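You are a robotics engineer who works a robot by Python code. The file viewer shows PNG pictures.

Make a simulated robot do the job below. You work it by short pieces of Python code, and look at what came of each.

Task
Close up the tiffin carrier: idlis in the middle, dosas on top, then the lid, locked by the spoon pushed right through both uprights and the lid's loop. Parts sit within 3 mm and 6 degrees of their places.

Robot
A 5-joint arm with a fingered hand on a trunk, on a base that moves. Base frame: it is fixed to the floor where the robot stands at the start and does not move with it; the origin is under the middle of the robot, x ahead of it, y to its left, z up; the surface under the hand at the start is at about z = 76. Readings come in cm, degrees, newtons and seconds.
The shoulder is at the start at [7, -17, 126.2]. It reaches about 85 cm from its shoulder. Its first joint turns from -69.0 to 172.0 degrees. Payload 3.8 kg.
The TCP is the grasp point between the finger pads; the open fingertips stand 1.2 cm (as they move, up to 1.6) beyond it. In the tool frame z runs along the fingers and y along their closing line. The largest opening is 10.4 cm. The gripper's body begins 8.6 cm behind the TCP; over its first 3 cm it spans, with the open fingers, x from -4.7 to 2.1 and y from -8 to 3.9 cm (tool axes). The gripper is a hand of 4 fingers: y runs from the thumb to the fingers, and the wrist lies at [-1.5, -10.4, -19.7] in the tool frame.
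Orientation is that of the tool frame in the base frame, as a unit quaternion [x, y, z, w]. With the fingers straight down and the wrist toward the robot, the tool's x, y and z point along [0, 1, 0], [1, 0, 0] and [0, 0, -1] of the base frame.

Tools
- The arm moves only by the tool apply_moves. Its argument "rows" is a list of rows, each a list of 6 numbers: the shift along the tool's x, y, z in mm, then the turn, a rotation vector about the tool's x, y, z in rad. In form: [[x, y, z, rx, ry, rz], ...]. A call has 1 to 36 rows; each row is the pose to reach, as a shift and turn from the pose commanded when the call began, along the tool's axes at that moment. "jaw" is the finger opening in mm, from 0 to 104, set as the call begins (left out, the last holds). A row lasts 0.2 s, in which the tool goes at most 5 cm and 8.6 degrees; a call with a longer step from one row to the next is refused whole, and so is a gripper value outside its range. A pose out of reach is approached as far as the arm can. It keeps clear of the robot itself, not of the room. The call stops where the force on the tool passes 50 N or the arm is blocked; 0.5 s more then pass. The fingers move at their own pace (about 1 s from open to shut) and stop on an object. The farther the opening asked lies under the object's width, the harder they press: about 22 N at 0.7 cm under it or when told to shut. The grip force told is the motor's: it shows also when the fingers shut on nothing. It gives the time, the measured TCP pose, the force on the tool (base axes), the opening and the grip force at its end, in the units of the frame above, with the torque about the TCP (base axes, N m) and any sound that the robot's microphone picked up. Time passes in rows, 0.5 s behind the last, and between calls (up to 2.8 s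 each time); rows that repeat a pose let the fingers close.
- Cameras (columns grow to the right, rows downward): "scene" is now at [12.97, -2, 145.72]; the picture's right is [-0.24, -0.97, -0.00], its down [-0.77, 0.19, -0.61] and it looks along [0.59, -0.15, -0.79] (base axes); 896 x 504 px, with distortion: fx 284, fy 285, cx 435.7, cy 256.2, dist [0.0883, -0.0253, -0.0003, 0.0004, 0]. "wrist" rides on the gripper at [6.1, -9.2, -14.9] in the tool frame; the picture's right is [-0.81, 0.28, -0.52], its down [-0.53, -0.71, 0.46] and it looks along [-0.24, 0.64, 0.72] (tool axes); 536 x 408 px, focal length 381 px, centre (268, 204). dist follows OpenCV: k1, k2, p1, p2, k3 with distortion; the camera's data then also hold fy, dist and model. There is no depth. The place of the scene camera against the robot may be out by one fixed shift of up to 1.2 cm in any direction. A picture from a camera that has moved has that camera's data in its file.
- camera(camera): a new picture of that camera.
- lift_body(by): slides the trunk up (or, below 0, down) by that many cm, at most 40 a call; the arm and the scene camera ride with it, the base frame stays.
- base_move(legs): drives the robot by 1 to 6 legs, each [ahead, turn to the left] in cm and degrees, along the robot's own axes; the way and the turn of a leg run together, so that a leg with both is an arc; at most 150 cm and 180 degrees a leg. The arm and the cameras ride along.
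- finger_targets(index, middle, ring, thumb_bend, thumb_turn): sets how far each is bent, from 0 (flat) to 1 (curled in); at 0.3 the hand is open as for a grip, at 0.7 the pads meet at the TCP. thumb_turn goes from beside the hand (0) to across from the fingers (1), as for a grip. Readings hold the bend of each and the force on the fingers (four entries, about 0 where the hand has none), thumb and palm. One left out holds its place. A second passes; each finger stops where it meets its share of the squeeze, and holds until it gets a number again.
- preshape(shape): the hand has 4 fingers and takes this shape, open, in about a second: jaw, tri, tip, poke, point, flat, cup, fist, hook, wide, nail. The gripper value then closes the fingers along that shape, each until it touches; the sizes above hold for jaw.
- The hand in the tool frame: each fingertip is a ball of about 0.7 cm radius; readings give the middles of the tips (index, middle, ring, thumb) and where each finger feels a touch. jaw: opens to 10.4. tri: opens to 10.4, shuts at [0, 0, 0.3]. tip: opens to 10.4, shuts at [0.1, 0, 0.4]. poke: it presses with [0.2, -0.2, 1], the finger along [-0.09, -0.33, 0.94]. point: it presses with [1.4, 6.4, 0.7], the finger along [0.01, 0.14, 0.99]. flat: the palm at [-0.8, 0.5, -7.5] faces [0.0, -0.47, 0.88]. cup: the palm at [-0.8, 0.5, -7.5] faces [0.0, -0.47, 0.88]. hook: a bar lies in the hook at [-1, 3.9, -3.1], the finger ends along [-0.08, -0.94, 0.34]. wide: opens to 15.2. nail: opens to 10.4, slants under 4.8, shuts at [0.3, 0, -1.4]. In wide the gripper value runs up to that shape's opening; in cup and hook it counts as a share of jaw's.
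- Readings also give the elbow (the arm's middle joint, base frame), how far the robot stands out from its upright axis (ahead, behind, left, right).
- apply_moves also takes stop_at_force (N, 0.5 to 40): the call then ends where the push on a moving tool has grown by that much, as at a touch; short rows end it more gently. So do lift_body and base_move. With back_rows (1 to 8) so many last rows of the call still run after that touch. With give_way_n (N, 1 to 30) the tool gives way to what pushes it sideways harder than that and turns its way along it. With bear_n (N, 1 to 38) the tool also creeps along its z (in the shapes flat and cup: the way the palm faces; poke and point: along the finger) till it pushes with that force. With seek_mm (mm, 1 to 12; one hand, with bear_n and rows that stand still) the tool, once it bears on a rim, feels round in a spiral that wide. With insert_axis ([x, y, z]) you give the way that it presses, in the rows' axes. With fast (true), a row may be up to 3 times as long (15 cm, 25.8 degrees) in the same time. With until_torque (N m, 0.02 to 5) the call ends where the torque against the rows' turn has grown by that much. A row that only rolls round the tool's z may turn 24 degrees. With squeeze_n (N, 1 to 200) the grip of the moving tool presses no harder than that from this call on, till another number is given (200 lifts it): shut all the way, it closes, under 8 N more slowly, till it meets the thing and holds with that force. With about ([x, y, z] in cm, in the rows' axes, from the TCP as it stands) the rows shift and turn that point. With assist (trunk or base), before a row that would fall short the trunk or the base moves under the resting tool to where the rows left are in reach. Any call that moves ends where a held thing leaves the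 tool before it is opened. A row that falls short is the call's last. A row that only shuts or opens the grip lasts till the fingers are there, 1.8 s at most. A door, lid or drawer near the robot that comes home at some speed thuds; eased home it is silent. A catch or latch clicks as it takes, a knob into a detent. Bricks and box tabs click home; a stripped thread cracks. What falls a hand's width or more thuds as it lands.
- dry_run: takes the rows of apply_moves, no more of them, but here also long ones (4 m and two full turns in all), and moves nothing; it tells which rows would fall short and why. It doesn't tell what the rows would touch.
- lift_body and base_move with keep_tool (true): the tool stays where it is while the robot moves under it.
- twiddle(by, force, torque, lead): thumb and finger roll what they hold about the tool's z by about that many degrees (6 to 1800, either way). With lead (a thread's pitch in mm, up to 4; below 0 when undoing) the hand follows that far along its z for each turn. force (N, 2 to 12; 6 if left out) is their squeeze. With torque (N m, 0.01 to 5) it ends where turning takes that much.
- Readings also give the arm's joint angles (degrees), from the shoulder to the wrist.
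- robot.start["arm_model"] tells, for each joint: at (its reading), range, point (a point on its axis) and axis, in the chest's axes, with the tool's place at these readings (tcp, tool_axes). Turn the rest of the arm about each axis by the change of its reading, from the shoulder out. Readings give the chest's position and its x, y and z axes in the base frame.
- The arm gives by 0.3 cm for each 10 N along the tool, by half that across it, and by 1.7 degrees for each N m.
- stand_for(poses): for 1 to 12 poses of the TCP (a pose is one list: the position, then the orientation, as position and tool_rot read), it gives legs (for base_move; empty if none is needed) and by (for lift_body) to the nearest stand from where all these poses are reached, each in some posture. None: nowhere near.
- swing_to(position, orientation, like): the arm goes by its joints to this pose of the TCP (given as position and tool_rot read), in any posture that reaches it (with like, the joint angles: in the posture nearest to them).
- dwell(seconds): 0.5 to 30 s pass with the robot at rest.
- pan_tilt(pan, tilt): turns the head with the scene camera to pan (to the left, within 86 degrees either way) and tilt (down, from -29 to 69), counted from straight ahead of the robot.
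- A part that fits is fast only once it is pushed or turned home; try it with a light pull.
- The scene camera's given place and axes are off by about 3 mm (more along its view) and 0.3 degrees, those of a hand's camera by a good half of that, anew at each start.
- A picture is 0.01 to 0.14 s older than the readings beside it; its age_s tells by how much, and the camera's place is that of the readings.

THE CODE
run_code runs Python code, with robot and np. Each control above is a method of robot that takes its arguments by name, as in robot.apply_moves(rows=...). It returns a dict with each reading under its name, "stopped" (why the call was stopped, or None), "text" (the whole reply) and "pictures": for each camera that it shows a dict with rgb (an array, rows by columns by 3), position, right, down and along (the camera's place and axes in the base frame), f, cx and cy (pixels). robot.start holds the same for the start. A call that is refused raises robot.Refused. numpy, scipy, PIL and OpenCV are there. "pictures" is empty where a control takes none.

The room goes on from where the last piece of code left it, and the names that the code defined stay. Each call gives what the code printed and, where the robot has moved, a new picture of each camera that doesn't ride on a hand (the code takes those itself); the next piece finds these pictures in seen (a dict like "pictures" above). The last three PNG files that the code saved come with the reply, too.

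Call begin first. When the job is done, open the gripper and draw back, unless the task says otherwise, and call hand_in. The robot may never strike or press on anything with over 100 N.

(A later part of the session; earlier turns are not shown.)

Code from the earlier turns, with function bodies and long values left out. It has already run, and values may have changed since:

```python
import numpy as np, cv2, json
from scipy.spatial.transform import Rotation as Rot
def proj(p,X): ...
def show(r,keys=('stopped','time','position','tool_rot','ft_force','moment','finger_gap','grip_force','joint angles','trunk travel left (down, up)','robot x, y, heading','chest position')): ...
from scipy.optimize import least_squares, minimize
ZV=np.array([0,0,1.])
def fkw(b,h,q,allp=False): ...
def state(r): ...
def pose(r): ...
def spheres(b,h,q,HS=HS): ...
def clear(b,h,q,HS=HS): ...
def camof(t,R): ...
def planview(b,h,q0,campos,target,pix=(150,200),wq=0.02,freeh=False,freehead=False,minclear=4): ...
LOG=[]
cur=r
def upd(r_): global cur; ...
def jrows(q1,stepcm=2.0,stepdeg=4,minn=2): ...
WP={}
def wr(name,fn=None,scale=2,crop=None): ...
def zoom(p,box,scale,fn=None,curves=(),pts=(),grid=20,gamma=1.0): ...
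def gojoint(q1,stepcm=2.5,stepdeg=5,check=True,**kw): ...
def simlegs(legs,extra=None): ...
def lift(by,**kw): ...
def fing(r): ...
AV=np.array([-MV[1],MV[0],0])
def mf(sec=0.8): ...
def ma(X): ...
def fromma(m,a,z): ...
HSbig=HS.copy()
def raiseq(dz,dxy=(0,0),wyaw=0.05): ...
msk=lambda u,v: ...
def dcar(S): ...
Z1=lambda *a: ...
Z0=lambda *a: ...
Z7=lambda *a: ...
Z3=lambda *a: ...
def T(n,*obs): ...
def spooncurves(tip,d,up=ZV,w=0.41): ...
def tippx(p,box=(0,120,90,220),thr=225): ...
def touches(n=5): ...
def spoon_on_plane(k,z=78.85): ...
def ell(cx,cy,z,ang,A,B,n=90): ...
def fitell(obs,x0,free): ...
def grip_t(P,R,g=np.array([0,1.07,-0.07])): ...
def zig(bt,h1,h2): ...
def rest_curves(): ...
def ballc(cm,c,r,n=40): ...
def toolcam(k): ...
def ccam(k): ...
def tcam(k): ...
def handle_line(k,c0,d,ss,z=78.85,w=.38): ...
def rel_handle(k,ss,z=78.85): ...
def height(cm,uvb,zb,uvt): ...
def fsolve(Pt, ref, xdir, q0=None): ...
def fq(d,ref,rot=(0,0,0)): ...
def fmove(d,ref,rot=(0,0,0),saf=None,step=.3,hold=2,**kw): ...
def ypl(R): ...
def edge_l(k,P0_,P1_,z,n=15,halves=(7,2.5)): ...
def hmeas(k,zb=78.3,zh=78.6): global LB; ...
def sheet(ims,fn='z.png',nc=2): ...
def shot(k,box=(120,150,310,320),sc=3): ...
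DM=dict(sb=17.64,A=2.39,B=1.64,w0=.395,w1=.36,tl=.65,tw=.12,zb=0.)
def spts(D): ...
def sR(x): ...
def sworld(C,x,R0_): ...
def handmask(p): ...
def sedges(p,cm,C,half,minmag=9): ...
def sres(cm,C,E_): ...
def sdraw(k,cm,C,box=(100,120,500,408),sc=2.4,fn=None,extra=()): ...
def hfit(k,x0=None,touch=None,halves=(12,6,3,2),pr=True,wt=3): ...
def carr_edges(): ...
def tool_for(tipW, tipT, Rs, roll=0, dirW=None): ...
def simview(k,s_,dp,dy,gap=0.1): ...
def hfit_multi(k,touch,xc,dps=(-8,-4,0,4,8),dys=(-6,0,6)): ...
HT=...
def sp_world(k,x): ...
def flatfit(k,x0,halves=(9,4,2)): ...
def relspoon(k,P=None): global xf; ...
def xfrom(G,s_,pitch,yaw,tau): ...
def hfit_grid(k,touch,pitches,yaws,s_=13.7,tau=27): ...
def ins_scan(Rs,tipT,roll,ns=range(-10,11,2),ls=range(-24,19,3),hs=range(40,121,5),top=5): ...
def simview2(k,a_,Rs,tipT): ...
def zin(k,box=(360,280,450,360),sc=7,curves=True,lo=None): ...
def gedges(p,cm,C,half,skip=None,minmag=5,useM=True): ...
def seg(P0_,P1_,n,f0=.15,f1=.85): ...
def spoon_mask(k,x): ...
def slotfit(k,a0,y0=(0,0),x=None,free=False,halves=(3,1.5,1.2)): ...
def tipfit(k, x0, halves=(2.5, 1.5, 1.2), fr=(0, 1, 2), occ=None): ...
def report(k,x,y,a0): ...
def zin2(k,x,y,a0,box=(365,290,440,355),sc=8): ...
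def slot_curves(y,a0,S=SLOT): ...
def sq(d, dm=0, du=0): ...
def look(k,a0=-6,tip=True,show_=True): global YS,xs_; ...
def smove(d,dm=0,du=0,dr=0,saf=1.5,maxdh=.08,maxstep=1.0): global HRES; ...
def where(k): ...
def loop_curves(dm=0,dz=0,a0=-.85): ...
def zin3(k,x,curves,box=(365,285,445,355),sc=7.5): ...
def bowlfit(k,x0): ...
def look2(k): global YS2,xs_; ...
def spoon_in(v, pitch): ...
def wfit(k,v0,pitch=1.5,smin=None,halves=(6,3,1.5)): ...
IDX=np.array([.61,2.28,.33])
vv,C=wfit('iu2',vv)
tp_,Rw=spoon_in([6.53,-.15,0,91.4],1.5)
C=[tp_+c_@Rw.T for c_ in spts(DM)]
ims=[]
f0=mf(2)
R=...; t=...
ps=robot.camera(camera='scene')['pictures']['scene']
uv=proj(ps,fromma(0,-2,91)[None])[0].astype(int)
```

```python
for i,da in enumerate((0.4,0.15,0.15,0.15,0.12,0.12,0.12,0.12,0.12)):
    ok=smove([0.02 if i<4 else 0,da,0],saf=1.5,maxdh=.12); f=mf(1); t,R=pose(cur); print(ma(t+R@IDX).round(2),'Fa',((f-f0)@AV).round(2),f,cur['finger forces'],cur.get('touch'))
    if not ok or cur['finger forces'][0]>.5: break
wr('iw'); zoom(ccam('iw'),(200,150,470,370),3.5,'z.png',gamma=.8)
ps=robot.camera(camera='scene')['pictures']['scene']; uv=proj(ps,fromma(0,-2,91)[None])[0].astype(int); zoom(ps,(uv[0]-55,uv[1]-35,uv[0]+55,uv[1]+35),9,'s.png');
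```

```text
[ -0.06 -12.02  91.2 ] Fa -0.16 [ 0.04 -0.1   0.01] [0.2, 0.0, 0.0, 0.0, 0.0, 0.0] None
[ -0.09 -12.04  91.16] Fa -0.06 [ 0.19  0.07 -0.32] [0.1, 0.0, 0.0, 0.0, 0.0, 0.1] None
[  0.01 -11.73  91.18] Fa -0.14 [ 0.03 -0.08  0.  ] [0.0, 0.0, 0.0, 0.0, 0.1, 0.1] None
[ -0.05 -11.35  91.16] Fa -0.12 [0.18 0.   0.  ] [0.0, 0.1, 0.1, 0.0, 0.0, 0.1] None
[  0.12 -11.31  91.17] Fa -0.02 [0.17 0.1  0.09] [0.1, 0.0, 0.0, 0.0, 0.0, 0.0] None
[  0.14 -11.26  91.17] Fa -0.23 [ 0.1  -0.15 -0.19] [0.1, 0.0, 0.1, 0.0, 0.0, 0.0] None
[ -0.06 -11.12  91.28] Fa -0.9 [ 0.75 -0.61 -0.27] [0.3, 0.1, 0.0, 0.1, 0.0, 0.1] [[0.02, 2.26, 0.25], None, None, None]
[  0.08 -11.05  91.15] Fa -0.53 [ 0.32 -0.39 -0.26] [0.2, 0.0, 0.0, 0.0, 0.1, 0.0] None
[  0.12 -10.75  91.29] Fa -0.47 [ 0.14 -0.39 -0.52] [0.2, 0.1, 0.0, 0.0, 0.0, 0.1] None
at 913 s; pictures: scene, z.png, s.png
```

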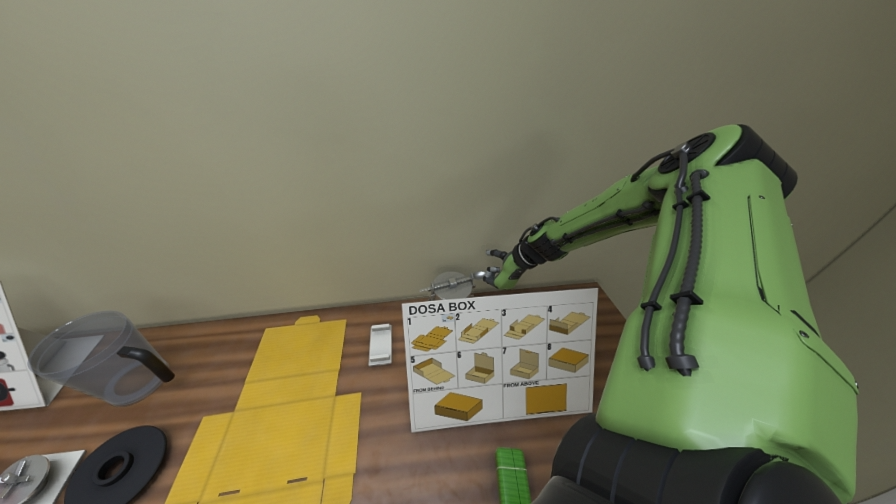

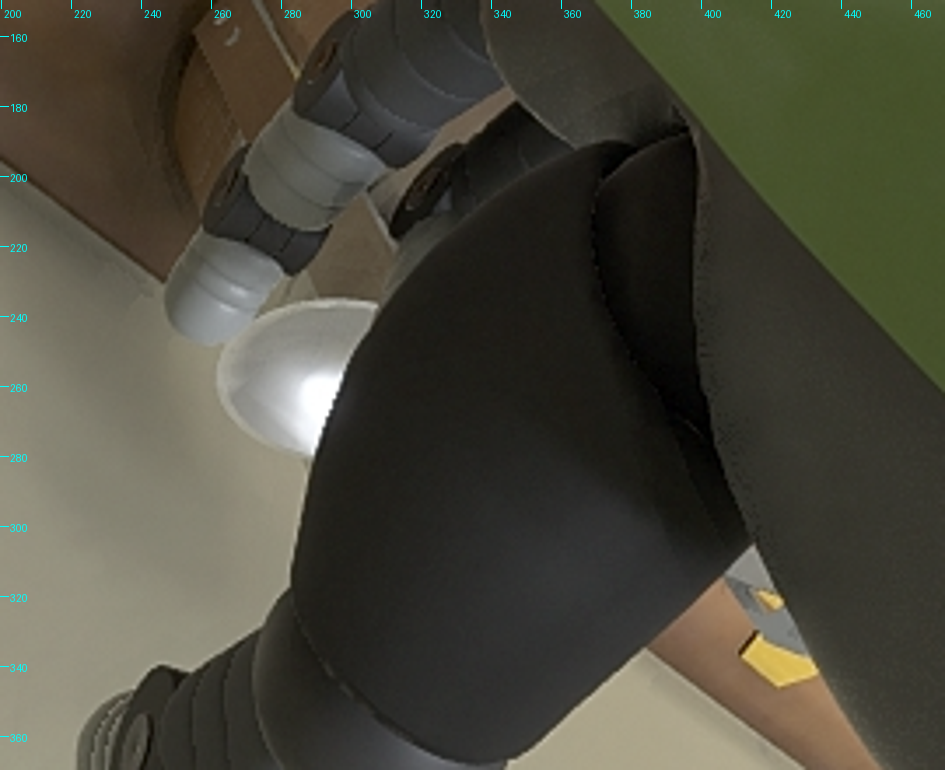

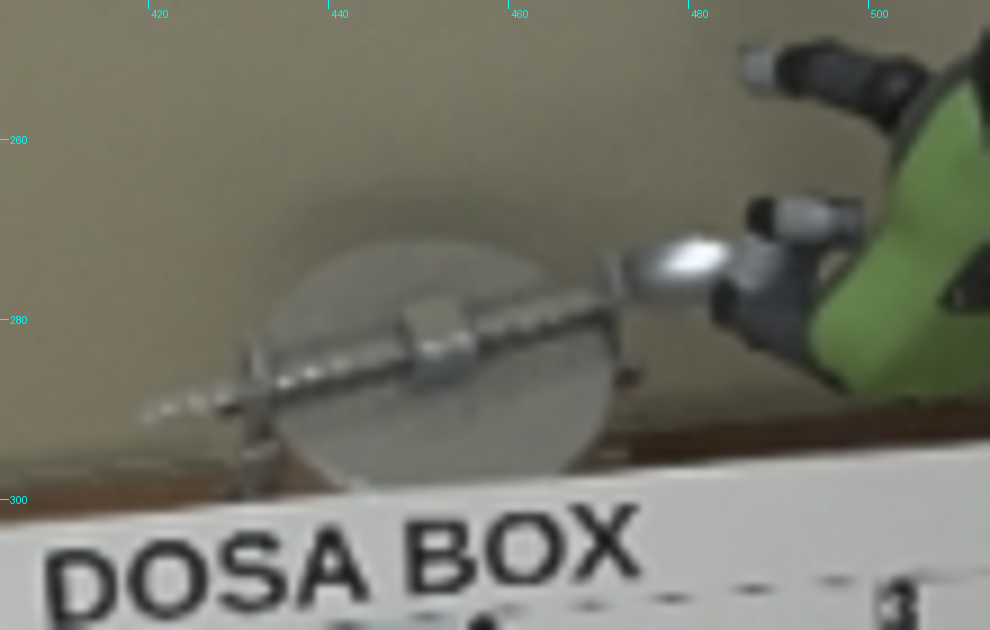

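```python
smove([-0.1,-1.5,0],saf=2,maxdh=.2); print(mf(.6),cur['finger forces'])
smove([-1.5,-1.5,0],saf=2,maxdh=.5,maxstep=2)
lift(9)
b,h,q=state(cur); print(clear(b,h,q,HT),dcar(spheres(b,h,q,HT)))
wr('fin0','w.png')
ps=robot.camera(camera='scene')['pictures']['scene']; uv=proj(ps,fromma(0,-1,89)[None])[0].astype(int); zoom(ps,(uv[0]-55,uv[1]-35,uv[0]+55,uv[1]+35),9,'s.png')
```

```text
[-0.07  0.49 -0.12] [0.0, 0.0, 0.0, 0.0, 0.0, 0.0]
stopped: None | time: 926.1 | position: [74.04, -13.11, 102.36] | tool_rot: [0.663, -0.522, 0.149, -0.516] | ft_force: [1.3, 0.5, -0.3] | moment: [-0.02, 0.02, -0.01] | finger_gap: 4.87 | grip_force: 0.0 | joint angles: [-55.7, 107.4, 0.0, 83.5, 0.0, 17.4, -49.8] | trunk travel left (down, up): [-84.0, 10.0] | robot x, y, heading: [2.08, -3.57, 40.6] | chest position: [2.5, -3.73, 138.68]
{'sign': np.float64(5.6936218802017144), 'wall': np.float64(6.66069789877713), 'table': np.float64(23.35758092714253)} 10.257992666876635
at 926 s; pictures: scene, w.png, s.png
```

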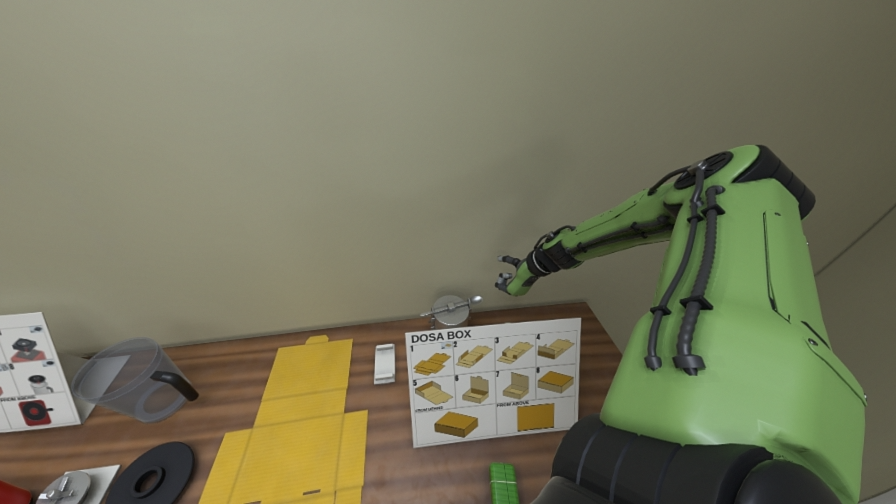

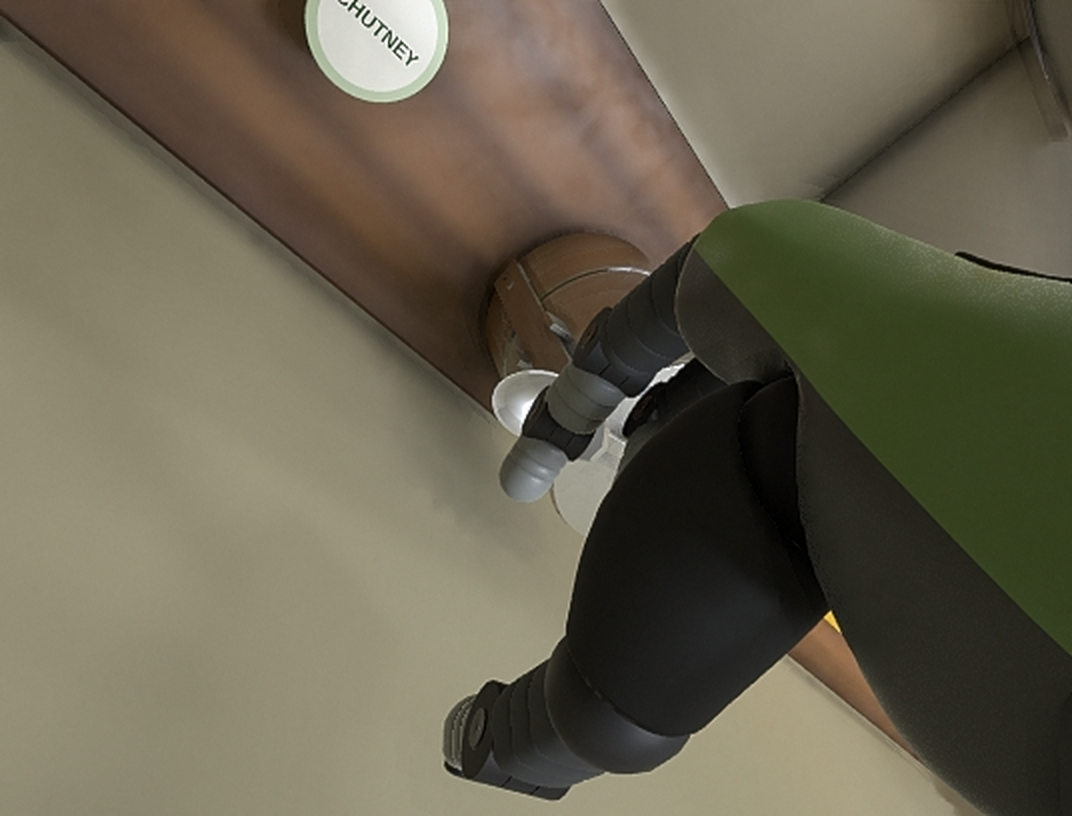

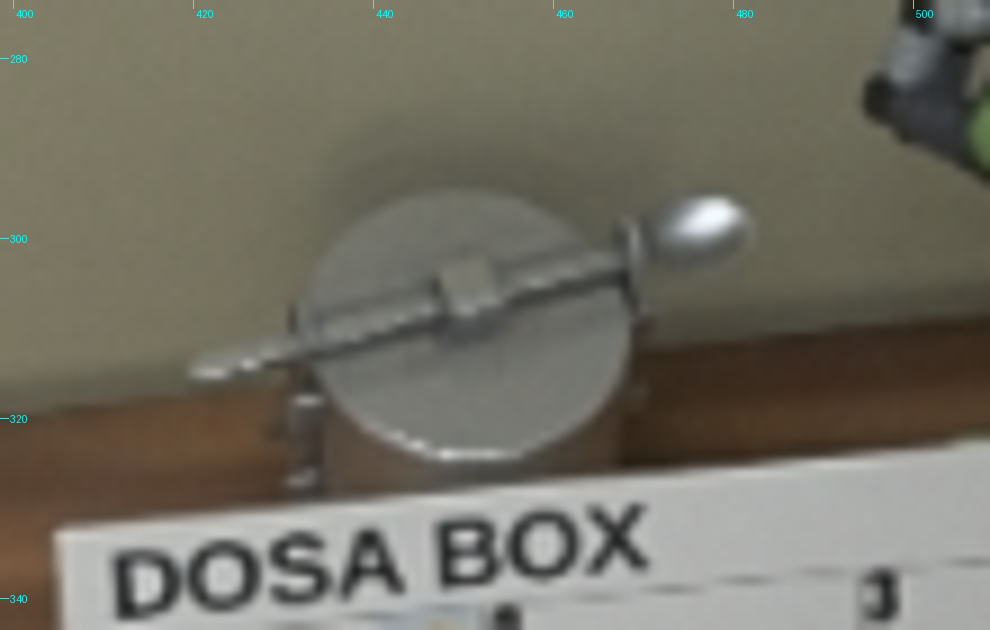

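```python
lift(8)
b,h,q=state(cur); HS=HT
t,R=pose(cur); cm0=camof(t,R); print(ma(cm0['position']))
cands=[]
for cp_ in (fromma(-8,-12,116),fromma(-6,-6,116),fromma(-10,-4,116),fromma(-8,-16,114),fromma(-4,-10,118)):
    for pix in((150,130),(130,200),(200,100)):
        (bb,hh,qq),cst=planview(b,h,q,cp_,fromma(0,-1,91),pix=pix,freeh=True)
        t_,R_=fkw(bb,hh,qq); cl=clear(bb,hh,qq,HT); print(ma(cp_),pix,round(cst,1),round(hh,1),qq.round(0),ma(camof(t_,R_)['position']).round(0),{k:round(float(v),1) for k,v in cl.items()},round(dcar(spheres(bb,hh,qq,HT)),1)); cands.append((cst,hh,qq))
```

```text
stopped: None | time: 927.6 | position: [74.1, -13.19, 110.31] | tool_rot: [0.663, -0.522, 0.151, -0.515] | ft_force: [-0.1, 0.2, -0.9] | moment: [-0.03, 0.02, 0.03] | finger_gap: 4.87 | grip_force: 0.0 | joint angles: [-55.8, 107.5, 0.0, 83.5, 0.0, 17.4, -49.8] | trunk travel left (down, up): [-92.0, 2.0] | robot x, y, heading: [2.08, -3.57, 40.6] | chest position: [2.48, -3.73, 146.64]
[ -9.207 -25.573 122.236]
[ -8. -12. 116.] (150, 130) 0.2 135.6 [-48. 119. 102.  11. -40.] [ -8. -12. 116.] {'sign': 5.0, 'wall': 10.4, 'table': 26.3} 10.2
[ -8. -12. 116.] (130, 200) 0.3 136.4 [-53. 126.  96.  21. -18.] [ -8. -12. 116.] {'sign': 5.4, 'wall': 10.3, 'table': 25.4} 9.7
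[ -8. -12. 116.] (200, 100) 0.2 134.4 [-45. 116. 106.   3. -52.] [ -8. -12. 116.] {'sign': 4.6, 'wall': 9.2, 'table': 26.2} 10.4
[ -6.  -6. 116.] (150, 130) 0.4 134.3 [-56. 138. 102.   5. -25.] [ -6.  -6. 116.] {'sign': 4.1, 'wall': 9.6, 'table': 23.5} 6.5
[ -6.  -6. 116.] (130, 200) 0.7 136.6 [-61. 143.  94.  16.  -7.] [ -6.  -6. 116.] {'sign': 4.7, 'wall': 9.7, 'table': 22.6} 6.0
[ -6.  -6. 116.] (200, 100) 0.4 133.1 [-54. 136. 105.  -4. -39.] [ -6.  -6. 116.] {'sign': 4.0, 'wall': 8.6, 'table': 23.5} 6.8
[-10.  -4. 116.] (150, 130) 1.0 135.5 [-57. 143. 108. -13.  -6.] [-10.  -4. 116.] {'sign': 4.0, 'wall': 9.3, 'table': 24.3} 7.4
[-10.  -4. 116.] (130, 200) 1.2 137.2 [-61. 144. 101.  -1.   8.] [-10.  -4. 116.] {'sign': 4.3, 'wall': 10.3, 'table': 23.3} 6.5
[-10.  -4. 116.] (200, 100) 1.0 135.4 [-59. 143. 109. -24. -14.] [-10.  -4. 116.] {'sign': 4.0, 'wall': 7.8, 'table': 24.4} 7.6
[ -8. -16. 114.] (150, 130) 0.1 135.2 [-45. 109.  97.  23. -49.] [ -8. -16. 114.] {'sign': 4.7, 'wall': 10.5, 'table': 26.4} 11.3
[ -8. -16. 114.] (130, 200) 0.2 135.0 [-49. 117.  92.  32. -27.] [ -8. -16. 114.] {'sign': 5.3, 'wall': 10.3, 'table': 25.6} 10.4
[ -8. -16. 114.] (200, 100) 0.1 133.9 [-41. 107.  99.  14. -50.] [ -8. -16. 114.] {'sign': 5.5, 'wall': 8.2, 'table': 26.5} 10.5
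[ -4. -10. 118.] (150, 130) 0.2 136.9 [-54. 129.  96.  21. -45.] [ -4. -10. 118.] {'sign': 5.9, 'wall': 8.2, 'table': 26.3} 9.8
[ -4. -10. 118.] (130, 200) 0.4 138.3 [-60. 136.  89.  29. -22.] [ -4. -10. 118.] {'sign': 6.6, 'wall': 8.2, 'table': 25.6} 9.6
[ -4. -10. 118.] (200, 100) 0.2 135.3 [-50. 126.  99.  13. -54.] [ -4. -10. 118.] {'sign': 6.0, 'wall': 8.2, 'table': 26.4} 9.9
at 928 s; pictures: scene
```

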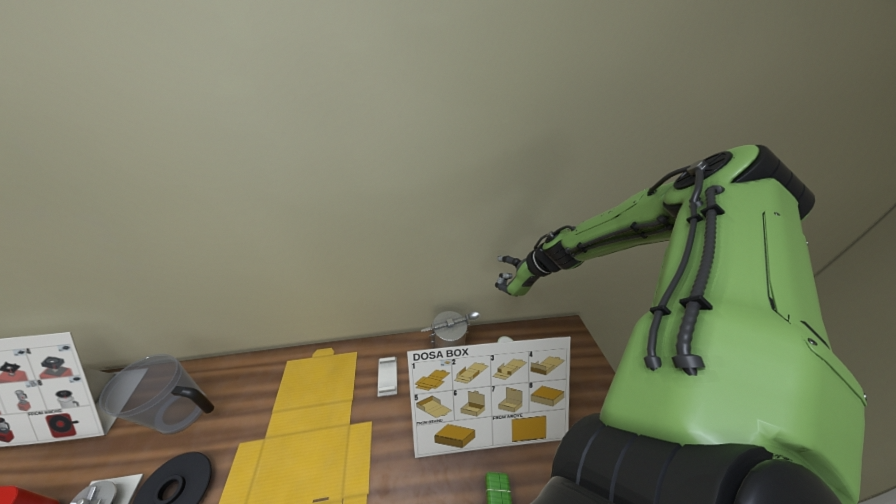

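```python
HS=np.r_[HT,HSbig]
cst,hh,qq=cands[12]; print(jrows(qq)[1],clear(b,hh+1,qq,HS),dcar(spheres(b,hh+1,qq,HS)))
gojoint(qq,2,4); lift(hh+1-state(cur)[1],stop_at_force=3)
wr('fin1'); cm=ccam('fin1')
tp_,Rw=spoon_in([9.67,.12,0,91.4],0); C=[tp_+c_@Rw.T for c_ in spts(DM)]
t_=np.linspace(0,2*np.pi,60); lidc=np.array([fromma(5.5*np.cos(x),5.5*np.sin(x),90.37) for x in t_])
sheet([zoom(cm,(0,0,340,260),3,None,gamma=.9),zoom(cm,(0,0,340,260),3,None,curves=C+[lidc],gamma=.9)],nc=1)
```

```text
{'sign': np.float64(10.1), 'wall': np.float64(2.5), 'table': np.float64(28.7)} {'sign': np.float64(4.1655326413741065), 'wall': np.float64(6.050232359992634), 'table': np.float64(24.34037769518583)} 8.692059985708278
stopped: None | time: 930.2 | position: [66.79, 2.85, 114.94] | tool_rot: [0.77, -0.413, 0.034, -0.485] | ft_force: [-0.5, 0.0, -0.9] | moment: [-0.01, -0.02, 0.0] | finger_gap: 4.87 | grip_force: 0.1 | joint angles: [-53.6, 129.1, 0.0, 96.2, 0.0, 20.6, -44.6] | trunk travel left (down, up): [-92.0, 2.0] | robot x, y, heading: [2.08, -3.57, 40.6] | chest position: [2.52, -3.6, 146.65]
stopped: None | time: 936.2 | position: [66.93, 2.72, 106.32] | tool_rot: [0.77, -0.413, 0.034, -0.485] | ft_force: [-0.8, 0.8, -0.3] | moment: [-0.04, -0.02, -0.01] | finger_gap: 4.87 | grip_force: 0.1 | joint angles: [-53.6, 128.9, 0.0, 96.1, 0.0, 20.6, -44.8] | trunk travel left (down, up): [-83.3, 10.7] | robot x, y, heading: [2.08, -3.57, 40.6] | chest position: [2.53, -3.75, 138.07]
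at 936 s; pictures: scene, z.png
```

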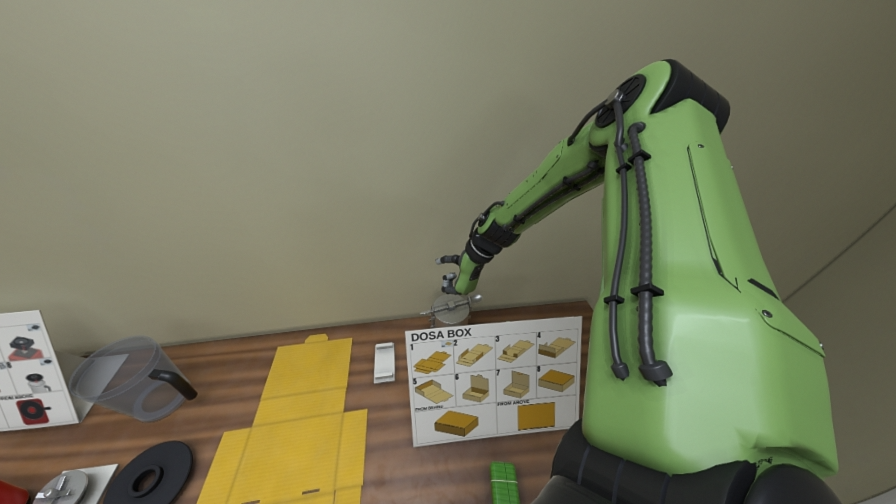

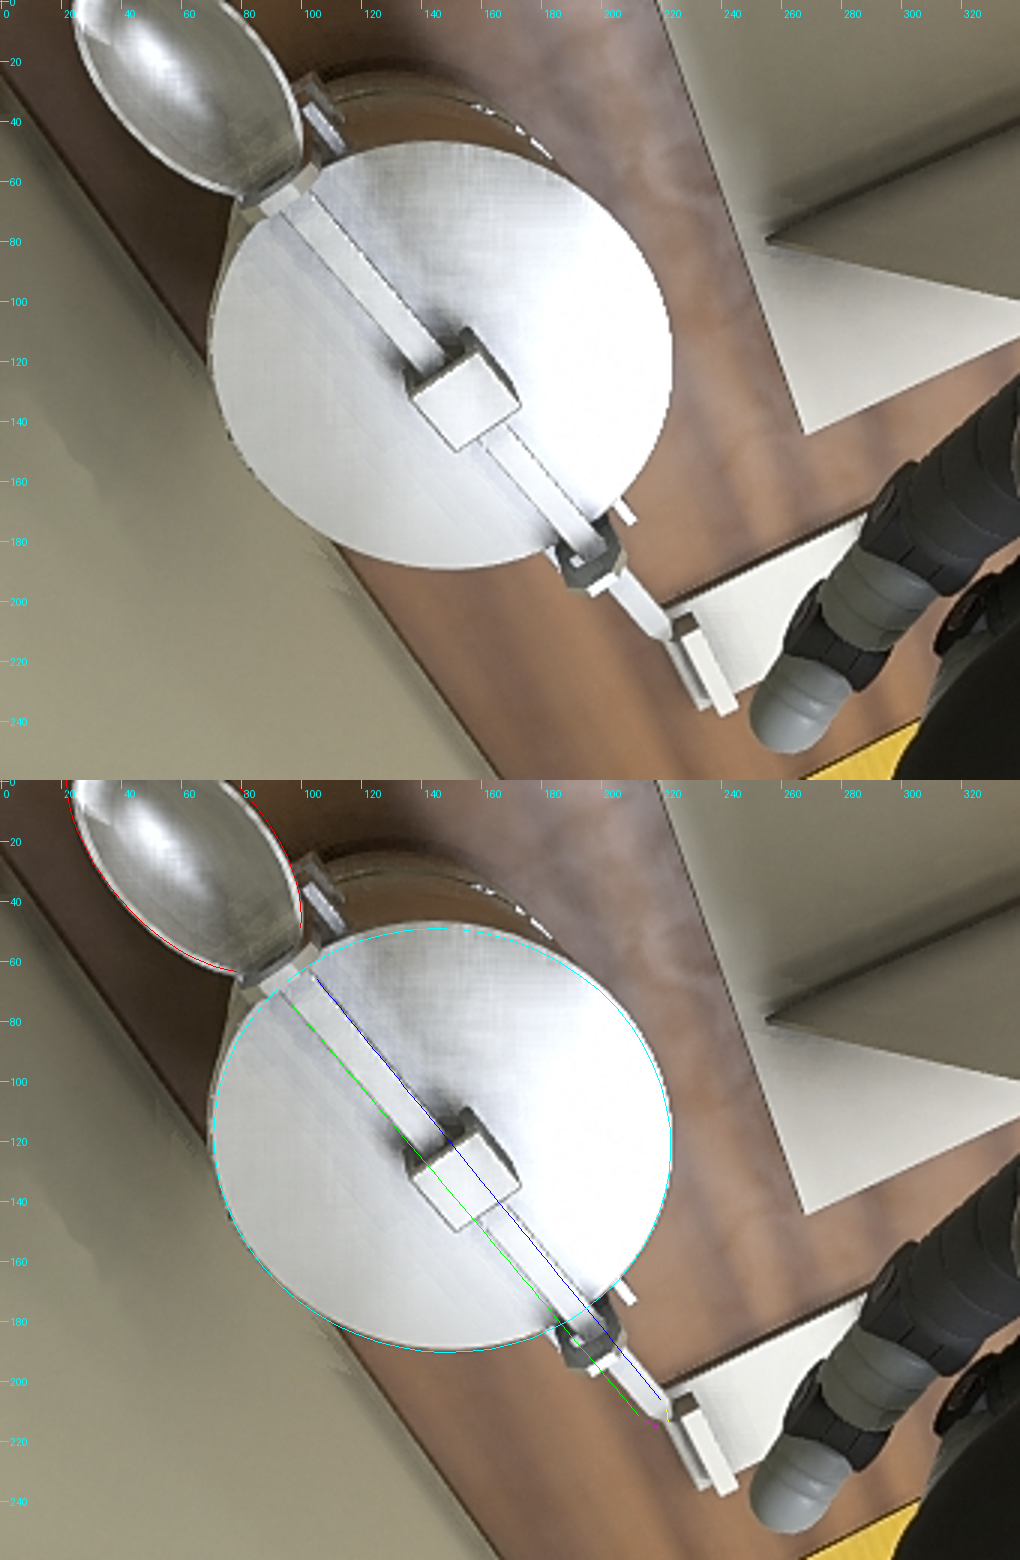

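```python
lift(147.5-state(cur)[1])
print(simlegs([[-14,0]]))
r=upd(robot.base_move(legs=[[-14,0]])); show(r)
r=upd(robot.preshape(shape='jaw')); fing(r)
upd(robot.dwell(seconds=3)); print(cur.get('sound'), clear(*state(cur),HS))
ps=robot.camera(camera='scene')['pictures']['scene']; uv=proj(ps,fromma(0,0,86)[None])[0].astype(int); zoom(ps,(uv[0]-110,uv[1]-60,uv[0]+110,uv[1]+80),5,'s.png')
print([ (x.get('time'),x.get('sound')) for x in LOG if any('sound' in k for k in x)])
```

```text
stopped: None | time: 937.9 | position: [66.85, 2.68, 115.7] | tool_rot: [0.77, -0.413, 0.033, -0.485] | ft_force: [0.6, -0.5, 0.2] | moment: [0.01, 0.01, 0.01] | finger_gap: 4.87 | grip_force: 0.0 | joint angles: [-53.7, 129.0, 0.0, 96.1, 0.0, 20.6, -44.7] | trunk travel left (down, up): [-92.7, 1.3] | robot x, y, heading: [2.08, -3.57, 40.6] | chest position: [2.62, -3.79, 147.32]
(array([ -8.01 , -12.901,  40.6  ]), {'sign': 7.2, 'wall': 6.7, 'table': 33.8, 'base': 12.6})
stopped: None | time: 939.9 | position: [56.21, -6.51, 115.5] | tool_rot: [0.77, -0.414, 0.034, -0.484] | ft_force: [1.1, -0.2, 0.6] | moment: [-0.01, -0.03, -0.02] | finger_gap: 4.87 | grip_force: 0.0 | joint angles: [-53.7, 129.1, 0.0, 96.1, 0.0, 20.6, -44.6] | trunk travel left (down, up): [-92.7, 1.3] | robot x, y, heading: [-7.79, -12.98, 40.7] | chest position: [-8.09, -12.77, 147.48]
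{'finger_gap': 9.8, 'grip_force': 0.2, 'bend': [0.33, 0.36, 0.33, 0.31, 0.97], 'finger forces': [0.1, 0.0, 0.0, 0.1, 0.0, 0.0], 'fingertips': [[0.56, 5.39, 0.42], [-1.08, 5.1, 0.35], [-2.76, 5.49, 0.03], [0.03, -5.85, 0.19]]}
None {'sign': np.float64(7.747420936701815), 'wall': np.float64(18.136544650544202), 'table': np.float64(33.87401456466946)}
[]
at 944 s; pictures: scene, s.png
```

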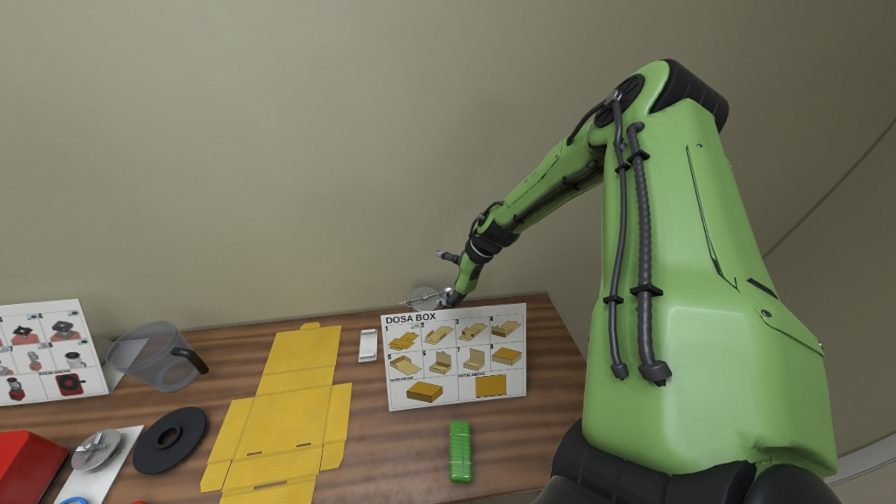

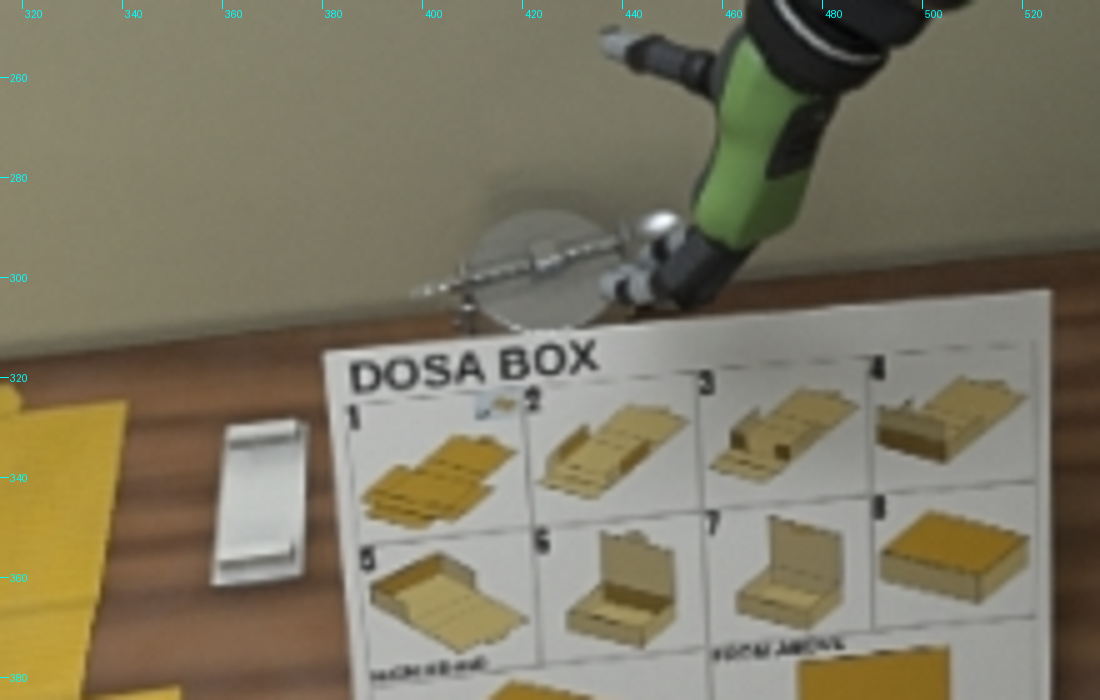

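Request:
hand_in()

```text
Handed in.
```

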